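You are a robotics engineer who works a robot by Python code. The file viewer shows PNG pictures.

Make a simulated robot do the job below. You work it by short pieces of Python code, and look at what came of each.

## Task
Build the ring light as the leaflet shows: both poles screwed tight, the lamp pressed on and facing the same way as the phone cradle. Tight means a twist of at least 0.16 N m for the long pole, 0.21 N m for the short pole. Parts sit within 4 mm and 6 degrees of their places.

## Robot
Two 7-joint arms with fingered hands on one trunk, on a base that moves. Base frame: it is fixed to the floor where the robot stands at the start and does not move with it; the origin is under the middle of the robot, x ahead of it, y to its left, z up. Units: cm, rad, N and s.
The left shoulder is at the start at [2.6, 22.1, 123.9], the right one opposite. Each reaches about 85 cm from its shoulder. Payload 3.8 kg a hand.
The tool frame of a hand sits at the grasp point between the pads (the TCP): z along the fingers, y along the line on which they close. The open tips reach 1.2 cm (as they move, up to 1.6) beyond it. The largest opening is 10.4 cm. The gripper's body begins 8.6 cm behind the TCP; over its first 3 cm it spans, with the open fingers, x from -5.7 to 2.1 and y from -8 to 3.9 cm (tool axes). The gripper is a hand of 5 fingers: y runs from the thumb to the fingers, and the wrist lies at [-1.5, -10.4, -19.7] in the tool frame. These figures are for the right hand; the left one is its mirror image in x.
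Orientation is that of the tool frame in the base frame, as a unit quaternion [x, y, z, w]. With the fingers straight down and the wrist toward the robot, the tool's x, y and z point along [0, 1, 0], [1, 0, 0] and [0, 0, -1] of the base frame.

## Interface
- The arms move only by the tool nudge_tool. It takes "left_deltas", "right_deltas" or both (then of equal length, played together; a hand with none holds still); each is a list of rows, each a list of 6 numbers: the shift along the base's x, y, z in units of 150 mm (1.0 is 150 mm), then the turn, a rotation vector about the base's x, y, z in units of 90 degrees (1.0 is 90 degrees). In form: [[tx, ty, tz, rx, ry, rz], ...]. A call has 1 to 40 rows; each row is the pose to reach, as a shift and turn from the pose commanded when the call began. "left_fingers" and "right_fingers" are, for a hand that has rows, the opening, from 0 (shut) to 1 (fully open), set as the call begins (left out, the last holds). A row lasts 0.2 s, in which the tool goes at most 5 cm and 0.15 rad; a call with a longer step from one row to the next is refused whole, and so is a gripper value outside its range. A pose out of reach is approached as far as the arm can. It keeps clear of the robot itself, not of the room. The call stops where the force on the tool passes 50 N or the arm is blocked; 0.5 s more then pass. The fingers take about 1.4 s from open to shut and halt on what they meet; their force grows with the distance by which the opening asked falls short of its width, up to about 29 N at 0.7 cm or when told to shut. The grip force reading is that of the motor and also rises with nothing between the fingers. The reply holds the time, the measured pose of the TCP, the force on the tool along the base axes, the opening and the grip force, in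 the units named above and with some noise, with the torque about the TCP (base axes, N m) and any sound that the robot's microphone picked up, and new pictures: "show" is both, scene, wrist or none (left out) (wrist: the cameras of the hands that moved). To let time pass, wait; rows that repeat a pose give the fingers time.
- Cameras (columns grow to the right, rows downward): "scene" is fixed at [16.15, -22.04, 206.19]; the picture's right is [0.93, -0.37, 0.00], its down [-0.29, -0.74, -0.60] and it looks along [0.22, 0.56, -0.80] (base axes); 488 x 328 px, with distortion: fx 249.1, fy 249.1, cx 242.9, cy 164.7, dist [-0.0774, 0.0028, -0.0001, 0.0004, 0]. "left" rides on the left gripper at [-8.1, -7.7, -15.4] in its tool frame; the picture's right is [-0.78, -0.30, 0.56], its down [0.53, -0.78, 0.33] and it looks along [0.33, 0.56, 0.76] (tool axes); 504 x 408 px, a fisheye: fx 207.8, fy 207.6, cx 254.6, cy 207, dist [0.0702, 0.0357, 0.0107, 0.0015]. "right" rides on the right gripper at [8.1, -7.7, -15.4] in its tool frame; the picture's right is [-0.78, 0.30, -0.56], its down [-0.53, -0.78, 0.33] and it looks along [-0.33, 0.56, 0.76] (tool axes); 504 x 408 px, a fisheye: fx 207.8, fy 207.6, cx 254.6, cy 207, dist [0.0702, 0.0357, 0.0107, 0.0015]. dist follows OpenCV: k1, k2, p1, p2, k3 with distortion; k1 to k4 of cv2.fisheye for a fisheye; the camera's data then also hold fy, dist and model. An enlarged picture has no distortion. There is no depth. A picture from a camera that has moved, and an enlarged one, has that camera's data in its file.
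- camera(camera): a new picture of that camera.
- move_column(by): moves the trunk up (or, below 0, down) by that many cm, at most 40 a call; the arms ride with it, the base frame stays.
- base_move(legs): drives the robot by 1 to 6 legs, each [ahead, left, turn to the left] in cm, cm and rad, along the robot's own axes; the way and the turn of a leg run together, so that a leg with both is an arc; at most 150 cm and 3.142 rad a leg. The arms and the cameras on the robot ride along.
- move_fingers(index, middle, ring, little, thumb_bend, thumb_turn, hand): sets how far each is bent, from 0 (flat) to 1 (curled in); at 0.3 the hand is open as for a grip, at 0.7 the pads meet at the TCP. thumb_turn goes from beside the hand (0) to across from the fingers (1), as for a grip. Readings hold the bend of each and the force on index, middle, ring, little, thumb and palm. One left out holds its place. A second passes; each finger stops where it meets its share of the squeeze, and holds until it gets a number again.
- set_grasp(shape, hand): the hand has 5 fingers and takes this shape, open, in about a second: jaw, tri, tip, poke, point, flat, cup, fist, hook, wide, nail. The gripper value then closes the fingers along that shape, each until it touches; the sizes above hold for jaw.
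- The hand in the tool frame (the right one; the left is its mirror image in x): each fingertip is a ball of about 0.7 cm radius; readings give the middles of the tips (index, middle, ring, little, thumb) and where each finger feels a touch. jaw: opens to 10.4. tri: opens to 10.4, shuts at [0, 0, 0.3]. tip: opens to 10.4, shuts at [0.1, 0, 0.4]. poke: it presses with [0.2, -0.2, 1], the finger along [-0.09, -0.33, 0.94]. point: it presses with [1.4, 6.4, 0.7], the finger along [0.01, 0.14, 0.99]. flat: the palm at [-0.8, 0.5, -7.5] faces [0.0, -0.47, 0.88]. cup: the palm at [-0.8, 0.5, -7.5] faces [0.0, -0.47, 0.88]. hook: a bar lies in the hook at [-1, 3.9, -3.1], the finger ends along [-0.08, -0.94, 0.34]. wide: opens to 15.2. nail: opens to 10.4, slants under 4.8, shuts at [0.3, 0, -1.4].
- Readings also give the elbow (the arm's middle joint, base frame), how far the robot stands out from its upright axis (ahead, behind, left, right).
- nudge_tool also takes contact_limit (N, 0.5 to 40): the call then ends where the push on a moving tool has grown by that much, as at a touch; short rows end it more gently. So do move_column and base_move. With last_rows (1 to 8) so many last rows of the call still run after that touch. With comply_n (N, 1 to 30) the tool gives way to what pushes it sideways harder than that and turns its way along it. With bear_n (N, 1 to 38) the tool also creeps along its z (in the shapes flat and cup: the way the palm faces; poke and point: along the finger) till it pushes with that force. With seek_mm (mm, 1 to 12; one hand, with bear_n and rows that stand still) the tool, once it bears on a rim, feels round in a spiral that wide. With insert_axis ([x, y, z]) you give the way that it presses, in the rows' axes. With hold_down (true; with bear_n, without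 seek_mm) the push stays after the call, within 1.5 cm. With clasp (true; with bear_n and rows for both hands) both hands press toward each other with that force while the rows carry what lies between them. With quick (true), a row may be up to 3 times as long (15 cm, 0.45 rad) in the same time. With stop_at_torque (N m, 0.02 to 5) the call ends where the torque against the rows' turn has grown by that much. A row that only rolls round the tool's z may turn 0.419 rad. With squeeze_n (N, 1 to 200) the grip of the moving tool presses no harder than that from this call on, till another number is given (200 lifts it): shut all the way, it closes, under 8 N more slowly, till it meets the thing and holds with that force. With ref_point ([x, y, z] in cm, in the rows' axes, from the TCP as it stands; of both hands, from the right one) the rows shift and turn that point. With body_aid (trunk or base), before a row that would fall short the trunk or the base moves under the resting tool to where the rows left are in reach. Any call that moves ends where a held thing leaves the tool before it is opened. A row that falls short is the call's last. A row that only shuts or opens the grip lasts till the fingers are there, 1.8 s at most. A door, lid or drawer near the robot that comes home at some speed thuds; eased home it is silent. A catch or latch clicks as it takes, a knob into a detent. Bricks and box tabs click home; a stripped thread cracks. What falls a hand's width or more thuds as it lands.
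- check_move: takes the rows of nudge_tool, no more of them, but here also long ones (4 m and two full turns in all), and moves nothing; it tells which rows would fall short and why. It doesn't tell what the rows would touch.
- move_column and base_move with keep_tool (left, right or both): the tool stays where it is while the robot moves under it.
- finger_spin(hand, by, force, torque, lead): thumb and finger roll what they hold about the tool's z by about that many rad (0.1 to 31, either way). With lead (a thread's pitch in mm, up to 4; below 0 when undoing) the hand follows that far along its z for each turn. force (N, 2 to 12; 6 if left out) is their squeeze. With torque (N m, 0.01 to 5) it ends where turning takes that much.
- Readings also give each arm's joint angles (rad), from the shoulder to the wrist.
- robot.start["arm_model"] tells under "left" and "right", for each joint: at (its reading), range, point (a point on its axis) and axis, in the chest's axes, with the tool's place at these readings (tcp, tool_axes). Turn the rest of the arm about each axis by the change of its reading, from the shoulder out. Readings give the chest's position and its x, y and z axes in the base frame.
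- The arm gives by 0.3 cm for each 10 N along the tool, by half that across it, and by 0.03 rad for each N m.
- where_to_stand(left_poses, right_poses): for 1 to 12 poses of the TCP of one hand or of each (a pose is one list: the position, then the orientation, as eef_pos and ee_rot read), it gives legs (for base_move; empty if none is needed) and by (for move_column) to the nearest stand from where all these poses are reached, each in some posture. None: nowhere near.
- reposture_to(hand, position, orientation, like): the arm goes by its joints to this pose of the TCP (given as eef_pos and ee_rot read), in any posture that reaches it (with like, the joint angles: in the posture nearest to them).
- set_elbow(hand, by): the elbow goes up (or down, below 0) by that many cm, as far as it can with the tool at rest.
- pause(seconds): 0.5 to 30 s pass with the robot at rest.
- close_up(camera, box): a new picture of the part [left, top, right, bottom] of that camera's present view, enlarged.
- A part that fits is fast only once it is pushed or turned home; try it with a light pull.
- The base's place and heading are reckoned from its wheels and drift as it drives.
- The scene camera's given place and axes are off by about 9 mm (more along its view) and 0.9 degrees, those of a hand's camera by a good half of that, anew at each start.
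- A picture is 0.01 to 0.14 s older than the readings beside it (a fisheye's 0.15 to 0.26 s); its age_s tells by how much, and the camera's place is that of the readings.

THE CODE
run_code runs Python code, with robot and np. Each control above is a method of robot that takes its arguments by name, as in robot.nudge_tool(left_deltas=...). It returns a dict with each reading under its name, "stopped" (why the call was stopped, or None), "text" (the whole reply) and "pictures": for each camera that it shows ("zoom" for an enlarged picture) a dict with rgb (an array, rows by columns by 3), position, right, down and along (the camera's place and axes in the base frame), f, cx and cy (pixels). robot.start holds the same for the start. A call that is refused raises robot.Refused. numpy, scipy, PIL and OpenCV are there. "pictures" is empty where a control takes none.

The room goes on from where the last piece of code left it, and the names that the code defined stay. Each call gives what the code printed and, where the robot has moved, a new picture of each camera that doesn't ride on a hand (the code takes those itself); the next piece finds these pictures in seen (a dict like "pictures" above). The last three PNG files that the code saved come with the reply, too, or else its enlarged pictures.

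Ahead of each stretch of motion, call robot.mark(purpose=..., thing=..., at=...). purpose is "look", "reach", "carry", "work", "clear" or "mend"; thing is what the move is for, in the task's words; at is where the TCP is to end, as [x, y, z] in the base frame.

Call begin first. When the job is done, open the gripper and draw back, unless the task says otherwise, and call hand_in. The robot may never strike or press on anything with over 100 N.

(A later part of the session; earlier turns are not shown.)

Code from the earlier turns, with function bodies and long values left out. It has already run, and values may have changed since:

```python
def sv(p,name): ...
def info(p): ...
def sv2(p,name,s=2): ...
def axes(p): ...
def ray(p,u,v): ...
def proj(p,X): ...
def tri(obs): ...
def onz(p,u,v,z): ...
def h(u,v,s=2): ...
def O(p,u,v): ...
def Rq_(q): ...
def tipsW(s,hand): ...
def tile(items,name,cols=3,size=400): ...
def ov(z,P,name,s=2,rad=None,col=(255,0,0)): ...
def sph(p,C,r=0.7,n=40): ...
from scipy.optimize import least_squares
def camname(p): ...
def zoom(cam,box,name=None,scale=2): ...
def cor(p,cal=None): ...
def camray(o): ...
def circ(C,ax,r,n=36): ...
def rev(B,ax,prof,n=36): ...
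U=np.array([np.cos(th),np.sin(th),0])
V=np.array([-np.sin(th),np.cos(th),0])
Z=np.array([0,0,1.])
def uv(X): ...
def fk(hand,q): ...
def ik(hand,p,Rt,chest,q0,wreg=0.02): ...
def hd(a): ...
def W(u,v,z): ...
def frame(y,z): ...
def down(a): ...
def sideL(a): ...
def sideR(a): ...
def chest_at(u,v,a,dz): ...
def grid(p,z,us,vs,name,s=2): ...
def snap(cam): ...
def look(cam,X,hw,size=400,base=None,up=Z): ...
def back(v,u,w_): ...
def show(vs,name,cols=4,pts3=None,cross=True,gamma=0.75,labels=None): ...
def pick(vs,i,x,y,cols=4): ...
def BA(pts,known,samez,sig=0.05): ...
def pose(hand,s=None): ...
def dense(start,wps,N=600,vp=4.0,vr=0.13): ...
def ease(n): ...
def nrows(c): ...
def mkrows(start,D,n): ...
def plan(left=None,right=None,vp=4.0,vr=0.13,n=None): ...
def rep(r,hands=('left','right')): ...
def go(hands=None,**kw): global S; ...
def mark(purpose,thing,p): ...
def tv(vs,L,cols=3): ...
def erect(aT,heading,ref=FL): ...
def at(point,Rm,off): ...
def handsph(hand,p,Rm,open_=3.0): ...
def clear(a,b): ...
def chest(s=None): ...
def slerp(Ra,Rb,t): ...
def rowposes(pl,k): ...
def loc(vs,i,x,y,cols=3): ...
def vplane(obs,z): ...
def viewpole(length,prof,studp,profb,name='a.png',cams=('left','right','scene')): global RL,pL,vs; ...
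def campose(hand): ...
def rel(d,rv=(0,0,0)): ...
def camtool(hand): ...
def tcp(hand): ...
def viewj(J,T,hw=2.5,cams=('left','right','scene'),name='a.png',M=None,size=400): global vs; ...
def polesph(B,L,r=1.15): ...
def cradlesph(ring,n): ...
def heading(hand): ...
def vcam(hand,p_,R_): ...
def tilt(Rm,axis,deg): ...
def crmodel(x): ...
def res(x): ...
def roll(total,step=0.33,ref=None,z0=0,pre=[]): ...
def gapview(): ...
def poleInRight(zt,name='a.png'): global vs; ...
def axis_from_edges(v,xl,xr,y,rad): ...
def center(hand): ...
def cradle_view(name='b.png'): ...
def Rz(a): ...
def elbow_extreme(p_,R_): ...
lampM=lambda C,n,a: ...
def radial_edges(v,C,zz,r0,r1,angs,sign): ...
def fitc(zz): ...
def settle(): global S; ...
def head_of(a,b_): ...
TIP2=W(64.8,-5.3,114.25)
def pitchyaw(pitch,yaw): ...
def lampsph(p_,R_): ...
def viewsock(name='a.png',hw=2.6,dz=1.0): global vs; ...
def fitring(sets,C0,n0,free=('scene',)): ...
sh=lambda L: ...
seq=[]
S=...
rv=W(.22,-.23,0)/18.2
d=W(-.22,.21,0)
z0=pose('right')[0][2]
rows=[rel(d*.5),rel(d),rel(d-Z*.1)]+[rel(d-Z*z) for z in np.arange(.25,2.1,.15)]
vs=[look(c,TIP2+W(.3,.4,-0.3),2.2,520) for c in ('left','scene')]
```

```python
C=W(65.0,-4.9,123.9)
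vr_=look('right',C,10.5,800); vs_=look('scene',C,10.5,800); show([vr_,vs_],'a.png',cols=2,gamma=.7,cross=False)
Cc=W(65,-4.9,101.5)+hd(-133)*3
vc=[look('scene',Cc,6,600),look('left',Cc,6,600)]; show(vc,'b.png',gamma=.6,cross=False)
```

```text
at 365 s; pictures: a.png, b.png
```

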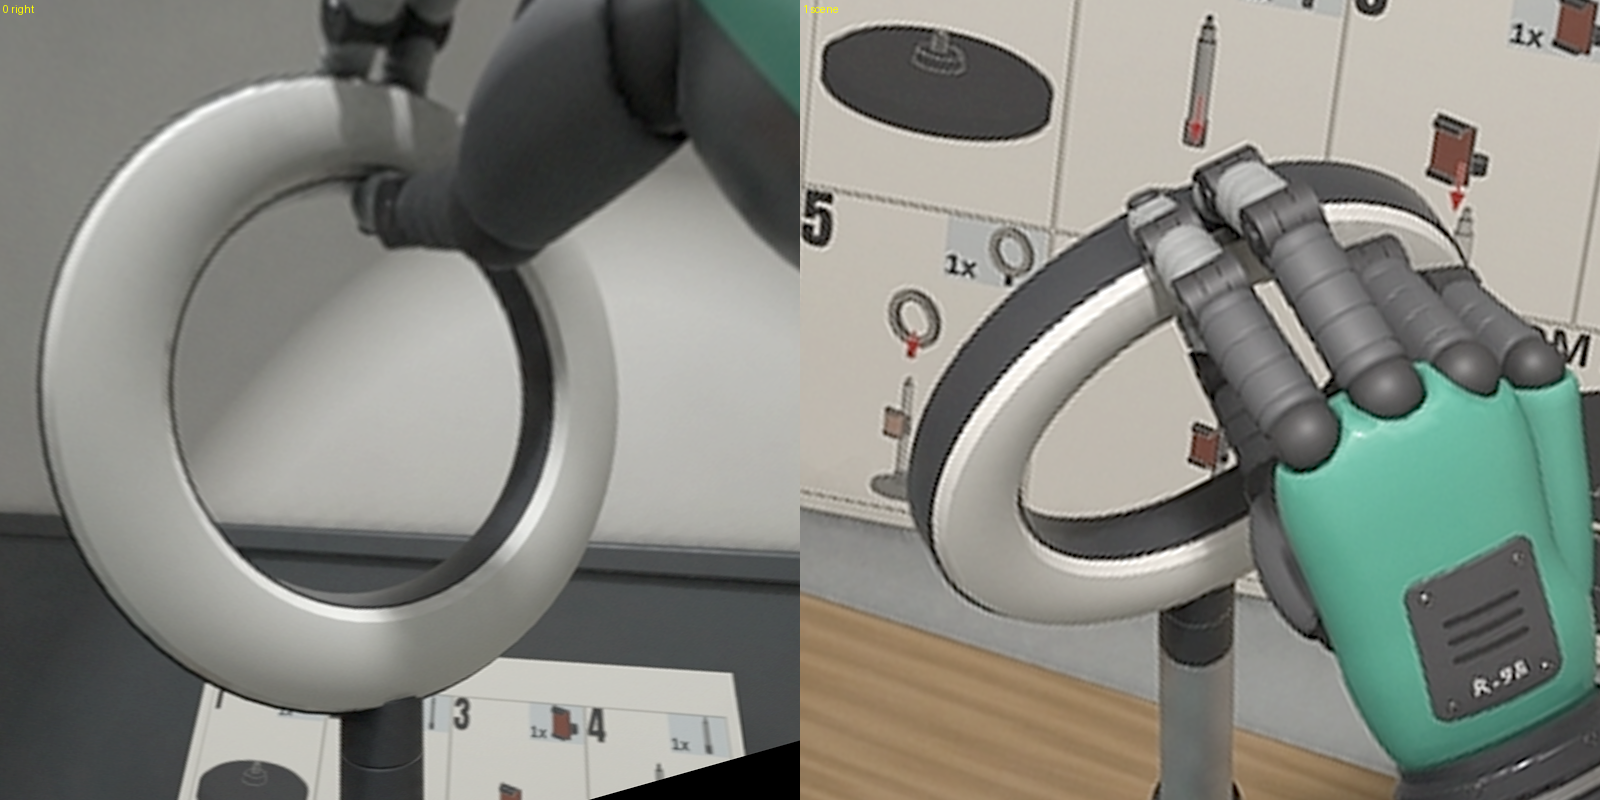

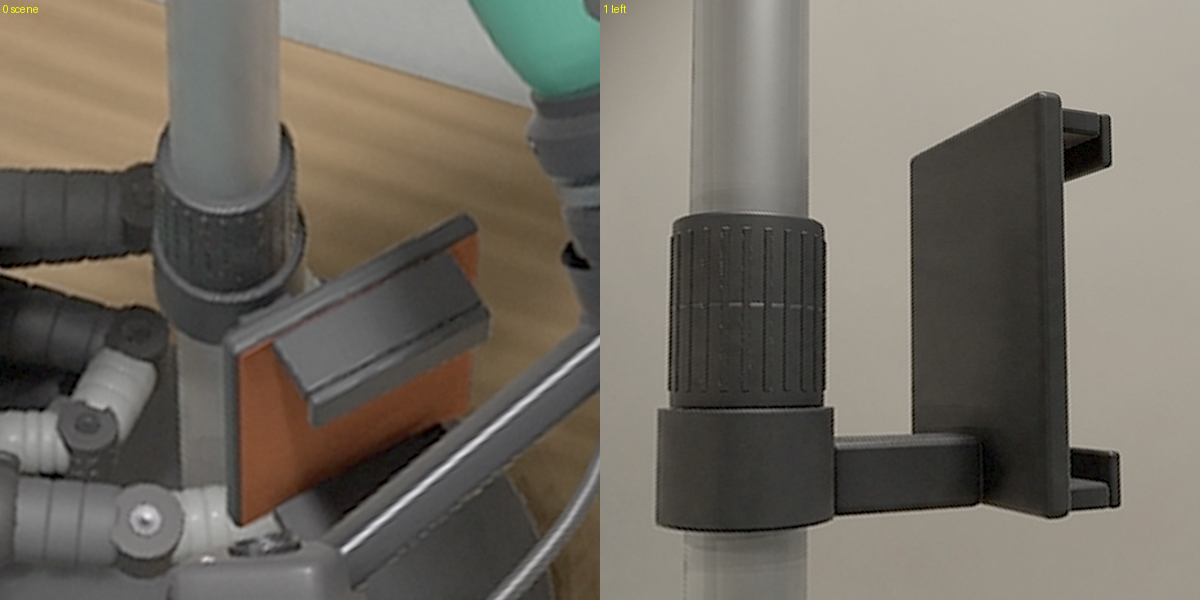

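```python
sets=[(vr_,7.95,.65,[(39,390),(60,265),(110,170),(180,108),(60,545),(330,711),(480,673)]),
(vr_,5.37,.65,[(553,390),(537,480),(487,560),(430,595),(360,608),(541,310),(170,390),(186,300),(238,215),(188,480),(238,560)]),
(vr_,5.37,-1.0,[(522,390),(506,470),(462,545),(398,586),(508,300)]),
(vs_,7.95,.65,sh([(931,515),(944,455),(995,380),(1055,323),(1115,281),(1350,201),(1400,206),(1440,228)])),
(vs_,7.95,-1.0,sh([(908,480),(925,412),(975,337),(1045,272),(1120,214),(1320,160),(1380,169)])),
(vs_,5.37,.65,sh([(1024,522),(1054,549),(1104,559),(1164,547),(1224,519)]))]
for ss in (sets,sets[:3],sets[3:]):
    Cf,nf,s_=fitring(ss,C,hd(-132.5)); print(uv(Cf),'lamp faces',np.degrees(np.arctan2(nf@V,nf@U)).round(1),'elev',np.degrees(np.arcsin(nf[2])).round(1),round(s_.cost,1))
a=onz(vc[0],239,356,105.2); b_=onz(vc[0],477,236,105.2); c=onz(vc[0],241,526,97.7); d=onz(vc[0],469,415,97.7)
print('cradle faces',head_of(a,b_)-90,head_of(c,d)-90)
# cradle from the left camera: the plate's two upright edges, both 4.6 to 5.2 cm out from the pole's axis
def bear(x,y): o,d=ray(vc[1],x,y); return o[:2],d[:2]/np.linalg.norm(d[:2])
axp=axis_from_edges(vc[1],92,208,150,1.1)[:2]
def f(x):
    n=hd(x[0])[:2]; t=hd(x[0]+90)[:2]; r=[]
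    for (px,py),(dn,dt) in (((312,300),(4.62,2.7)),((465,300),(5.15,-2.7))):
        o,d=bear(px,py); q=axp+n*dn+t*dt-o; r.append(d[0]*q[1]-d[1]*q[0])
    return r
s_=least_squares(f,[-132.]); print('cradle, left camera',s_.x,s_.fun)
```

```text
[ 64.65  -4.51 124.1 ] lamp faces -132.6 elev -0.9 42.9
[ 64.68  -4.49 124.09] lamp faces -133.6 elev -1.5 22.1
[ 65.17  -4.64 123.43] lamp faces -131.5 elev -0.5 16.3
cradle faces -131.37355706297865 -132.60925094808903
cradle, left camera [-133.0049903] [-0.01723062  0.12786203]
at 365 s; pictures: none, as the robot has not moved
```

```python
mark('work','lamp',pose('right')[0])
go(right_deltas=[rel([0,0,-z]) for z in (.08,.16,.24,.24,.24)],contact_limit=9)
go(right_deltas=[rel([0,0,z]) for z in (.12,.24,.34,.42,.5,.5,.5,.5)])
vs=[look(c,TIP2+W(.3,.4,-1.0),2.2,520) for c in ('left','scene')]; show(vs,'c.png',cols=2,gamma=.5)
```

```text
t 366.3 stopped: None
right uvz [ 64.39  -4.91 130.66] y [-0.019  0.032  0.999] z [ 0.68   0.733 -0.011] F [ 0.3 -0.1  5.1] T [ 0.02 -0.08 -0.01] gap 1.48 grip 15.6
   ff [10.4, 8.3, 0.0, 0.0, 14.0, 0.0] tips [[0.83, 1.62, 0.53], [-0.83, 1.62, 0.35], [-2.5, -0.37, -6.51], [-3.73, -0.48, -7.05], [-0.05, -1.69, 0.26]] q [0.316, 0.328, 0.187, 2.117, 1.955, -0.632, -1.033] el [ 28.15 -19.78  97.98]
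  > left_mean force: [0.07, -0.16, 0.12]
  > right_mean force: [0.05, -0.11, 5.03]
  > right_touch: [[0.79, 1.16, 0.5], [-0.75, 1.16, 0.53], -, -, [0.03, -1.15, 0.29]]
  > right joints allow a turn about the tool's z of: [0.349, -2.967]
t 368.0 stopped: None
right uvz [ 64.5   -4.89 130.96] y [-0.016  0.037  0.999] z [ 0.68   0.733 -0.016] F [-0.7 -0.9 -2.9] T [-0.07  0.01  0.02] gap 1.59 grip 15.9
   ff [8.9, 4.9, 0.0, 0.1, 17.8, 0.1] tips [[0.89, 1.31, 0.39], [-0.89, 1.35, 0.4], [-2.5, -0.37, -6.51], [-3.73, -0.48, -7.05], [0.08, -1.83, 0.28]] q [0.323, 0.34, 0.182, 2.121, 1.944, -0.623, -1.014] el [ 28.43 -20.17  98.43]
  > left_mean force: [-0.31, -0.12, -0.07]
  > right_mean force: [-0.36, -1.18, -3.87]
  > right_touch: [[0.88, 0.89, 0.36], [-0.83, 0.91, 0.41], -, -, [0.07, -1.38, 0.28]]
  > right joints allow a turn about the tool's z of: [0.349, -2.967]
at 368 s; pictures: scene, c.png
```

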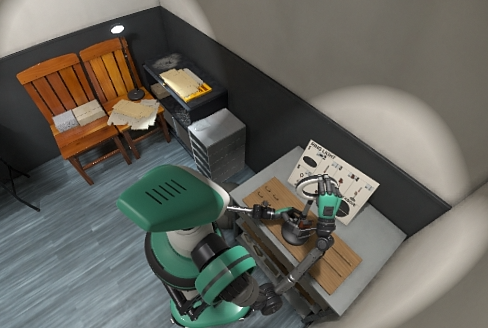

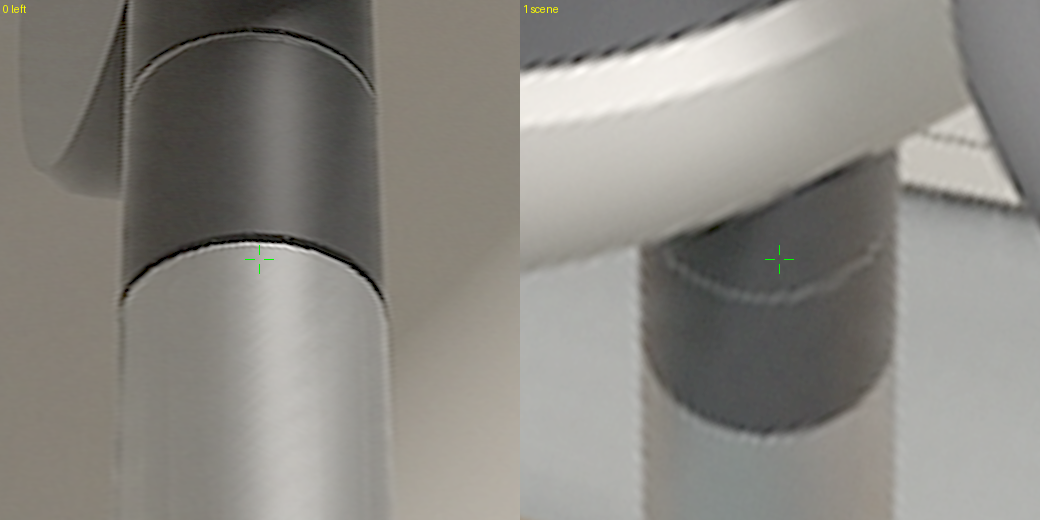

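```python
pR,RR=pose('right'); pL,RL=pose('left')
tR=pR-hd(47.3)*11-Z*1.0; tL=pL+hd(95)*12+Z*3
mark('clear','lamp',tR)
go(right_deltas=[rel([0,0,-.2]),rel([0,0,-.2]),rel([0,0,-.2])],right_fingers=0.5,squeeze_n=200)
print(S['right_finger_gap'])
pl=plan(right=[(pR-hd(47.3)*4-Z*.2,RR),(tR,RR)],left=[(pL+hd(95)*4,RL),(tL,RL)],vp=2.2)
ok=robot.check_move(**pl)['text']; print(ok[:100])
if ok.startswith('every row') and S['right_finger_gap']>4:
    go(**pl,left_fingers=0.6); settle(); rep(S); print(S['stands out'])
    Cm=W(65,-4.9,106)
    show([look('scene',Cm,26,600),look('left',Cm-Z*8,20,600)],'a.png',cols=2,gamma=.7,cross=False)
```

```text
t 369.1 stopped: None
right uvz [ 64.59  -4.64 130.82] y [-0.017  0.036  0.999] z [ 0.682  0.731 -0.015] F [-0.1  0.4 -1. ] T [-0.02  0.01  0.03] gap 4.27 grip 0.0
   ff [0.1, 0.1, 0.1, 0.1, 0.0, 0.1] tips [[0.83, 3.03, 0.42], [-0.81, 3.14, 0.44], [-2.51, -0.64, -6.04], [-3.7, -0.66, -6.7], [0.07, -3.23, 0.21]] q [0.319, 0.333, 0.18, 2.119, 1.946, -0.627, -1.023] el [ 28.06 -20.29  98.14]
  > left_mean force: [0.09, 0.05, 0.17]
  > right_mean force: [0.13, -0.41, 0.41]
  > right joints allow a turn about the tool's z of: [0.349, -2.967]
4.27
every row is in reach
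left fingertips at the last pose, as now bent (base frame): [[61.4, 25.7, 95.7
t 371.0 stopped: None
left uvz [63.77  6.75 94.97] y [ 0.996  0.084 -0.006] z [ 0.084 -0.996 -0.003] F [-0.2 -0.4 -0.6] T [-0.   -0.01  0.06] gap 6.22 grip 0.1
   ff [0.0, 0.0, 0.0, 0.0, 0.0, 0.0] tips [[-0.87, 3.8, 0.37], [0.84, 3.78, 0.37], [2.52, -0.68, -5.54], [3.7, -0.89, -6.28], [-0.04, -3.91, 0.33]] q [0.314, 0.525, -0.82, 1.682, -0.236, 0.117, 2.351] el [27.45 46.79 98.83]
right uvz [ 56.88 -13.05 130.  ] y [-0.015  0.031  0.999] z [ 0.675  0.738 -0.013] F [0.2 0.  0.4] T [ 0.03 -0.01 -0.01] gap 5.21 grip 0.1
   ff [0.0, 0.0, 0.0, 0.0, 0.0, 0.0] tips [[0.92, 3.25, 0.41], [-0.88, 3.32, 0.37], [-2.47, -0.74, -5.6], [-3.56, -0.91, -6.19], [-0.05, -3.32, 0.29]] q [0.106, 0.342, 0.545, 2.234, 2.155, -0.834, -0.983] el [ 22.21 -21.33  97.22]
  > left joints allow a turn about the tool's z of: [1.92, -1.047]
  > right joints allow a turn about the tool's z of: [0.698, -2.793]
t 371.5 stopped: None
left uvz [63.79  6.72 94.93] y [ 0.997  0.082 -0.007] z [ 0.082 -0.997 -0.003] F [ 0.2 -1.  -0.3] T [-0.   -0.01 -0.02] gap 6.22 grip 0.0
   ff [0.1, 0.1, 0.0, 0.0, 0.2, 0.0] tips [[-0.87, 3.8, 0.37], [0.84, 3.78, 0.37], [2.52, -0.68, -5.54], [3.7, -0.89, -6.28], [-0.04, -3.91, 0.33]] q [0.312, 0.524, -0.82, 1.681, -0.237, 0.119, 2.351] el [27.45 46.79 98.83]
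right uvz [ 56.91 -13.03 130.  ] y [-0.016  0.034  0.999] z [ 0.675  0.738 -0.014] F [-0.3 -1.2  0.2] T [ 0.   -0.03 -0.04] gap 5.21 grip 0.2
   ff [0.0, 0.0, 0.0, 0.1, 0.1, 0.1] tips [[0.92, 3.25, 0.41], [-0.88, 3.32, 0.37], [-2.47, -0.74, -5.6], [-3.56, -0.91, -6.19], [-0.05, -3.32, 0.29]] q [0.108, 0.342, 0.543, 2.232, 2.155, -0.836, -0.983] el [ 22.21 -21.33  97.22]
  > left_mean force: [-0.05, -0.46, 0.45]
  > right_mean force: [0.22, 0.33, 0.23]
[54.7, 35.2, 42.7, 46.1]
at 372 s; pictures: scene, a.png
```

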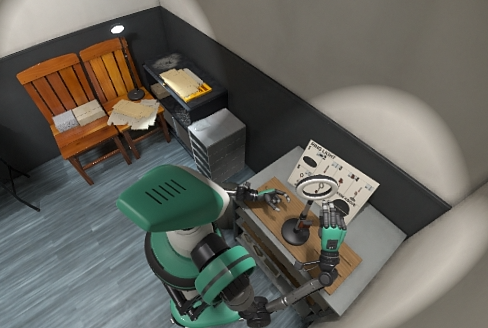

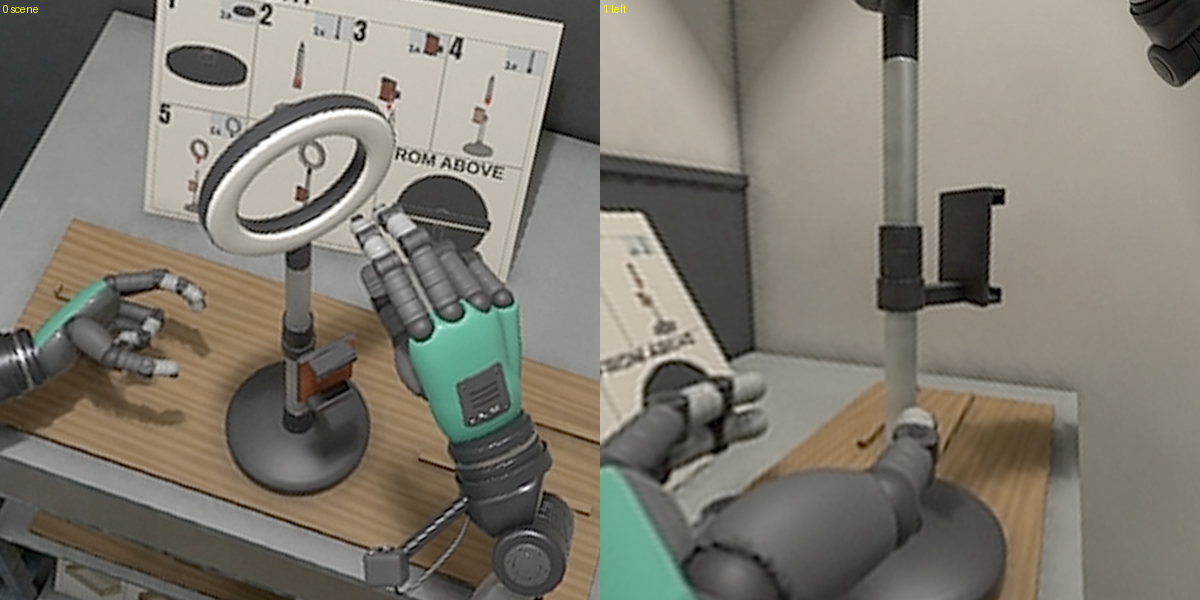

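```python
vs_=look('scene',W(65.0,-4.9,123.9),10.5,700); v2=look('scene',Cc,6,700); show([vs_,v2],'a.png',cols=2,gamma=.65,cross=False)
show([look('left',W(65,-4.8,z),3,350) for z in (99,112.5)]+[look('scene',W(65,-4.9,83),4,350)],'b.png',cols=3,gamma=.55,cross=False)
```

```text
at 372 s; pictures: a.png, b.png
```

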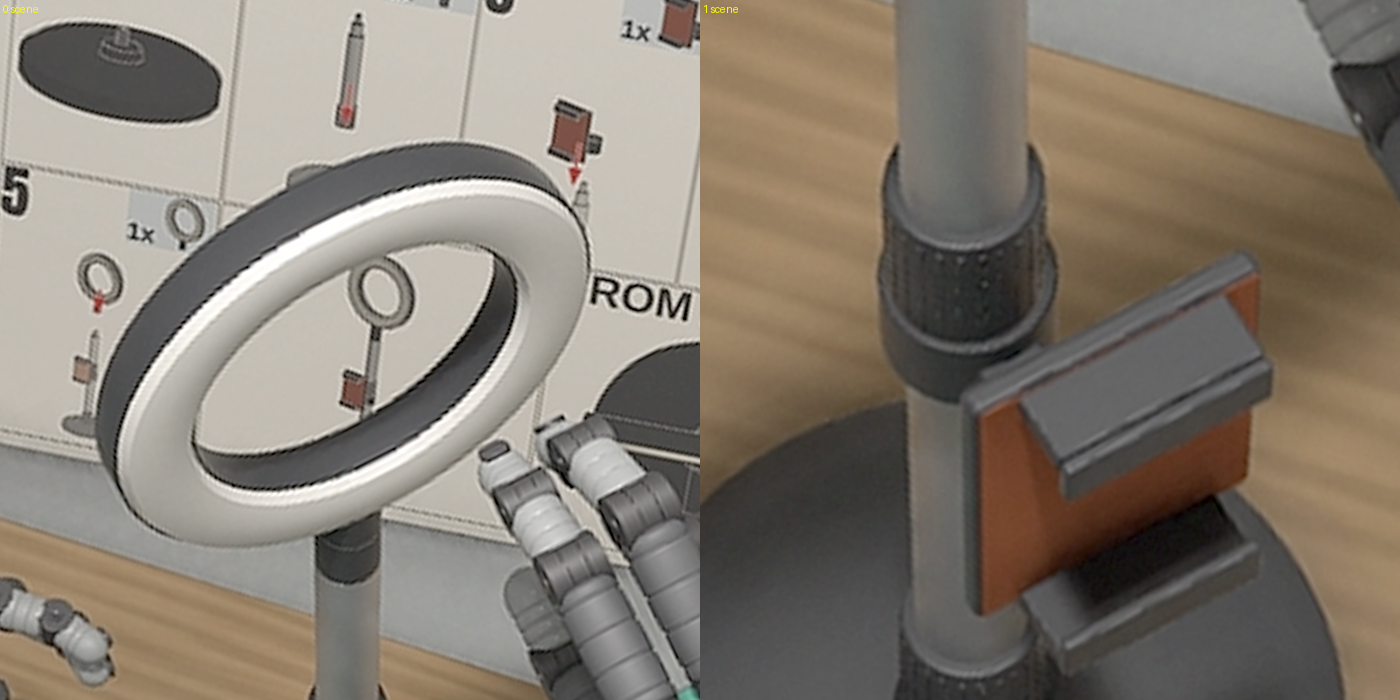

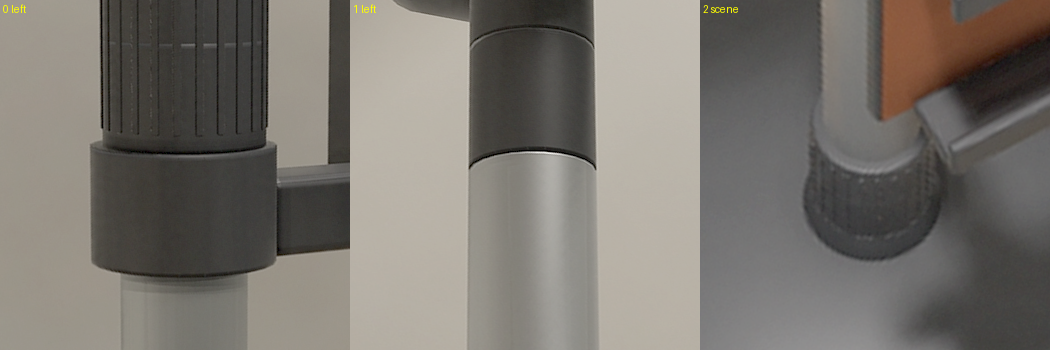

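```python
sets=[(vs_,7.95,.65,[(116,450),(128,400),(170,332),(230,274),(300,226),(370,194),(450,178),(520,181),(565,203)]),
(vs_,7.95,-1.0,[(96,420),(110,362),(155,296),(215,238),(290,190),(360,158),(440,141),(500,147)]),
(vs_,5.37,.65,[(197,458),(222,481),(270,490),(330,480),(400,445),(460,398),(505,340),(517,295)])]
Cf,nf,s_=fitring(sets,W(65,-4.7,123.7),hd(-132.5)); print('lamp',np.degrees(np.arctan2(nf@V,nf@U)).round(1),np.degrees(np.arcsin(nf[2])).round(1),round(s_.cost,1))
a=onz(v2,279,416,105.2); b_=onz(v2,557,275,105.2); c=onz(v2,282,614,97.7); d=onz(v2,547,478,97.7)
print('cradle',head_of(a,b_)-90,head_of(c,d)-90)
```

```text
lamp -132.7 0.3 23.0
cradle -131.22796114133047 -131.32047529202177
at 372 s; pictures: none, as the robot has not moved
```

Request:
hand_in()

```text
Handed in.
```

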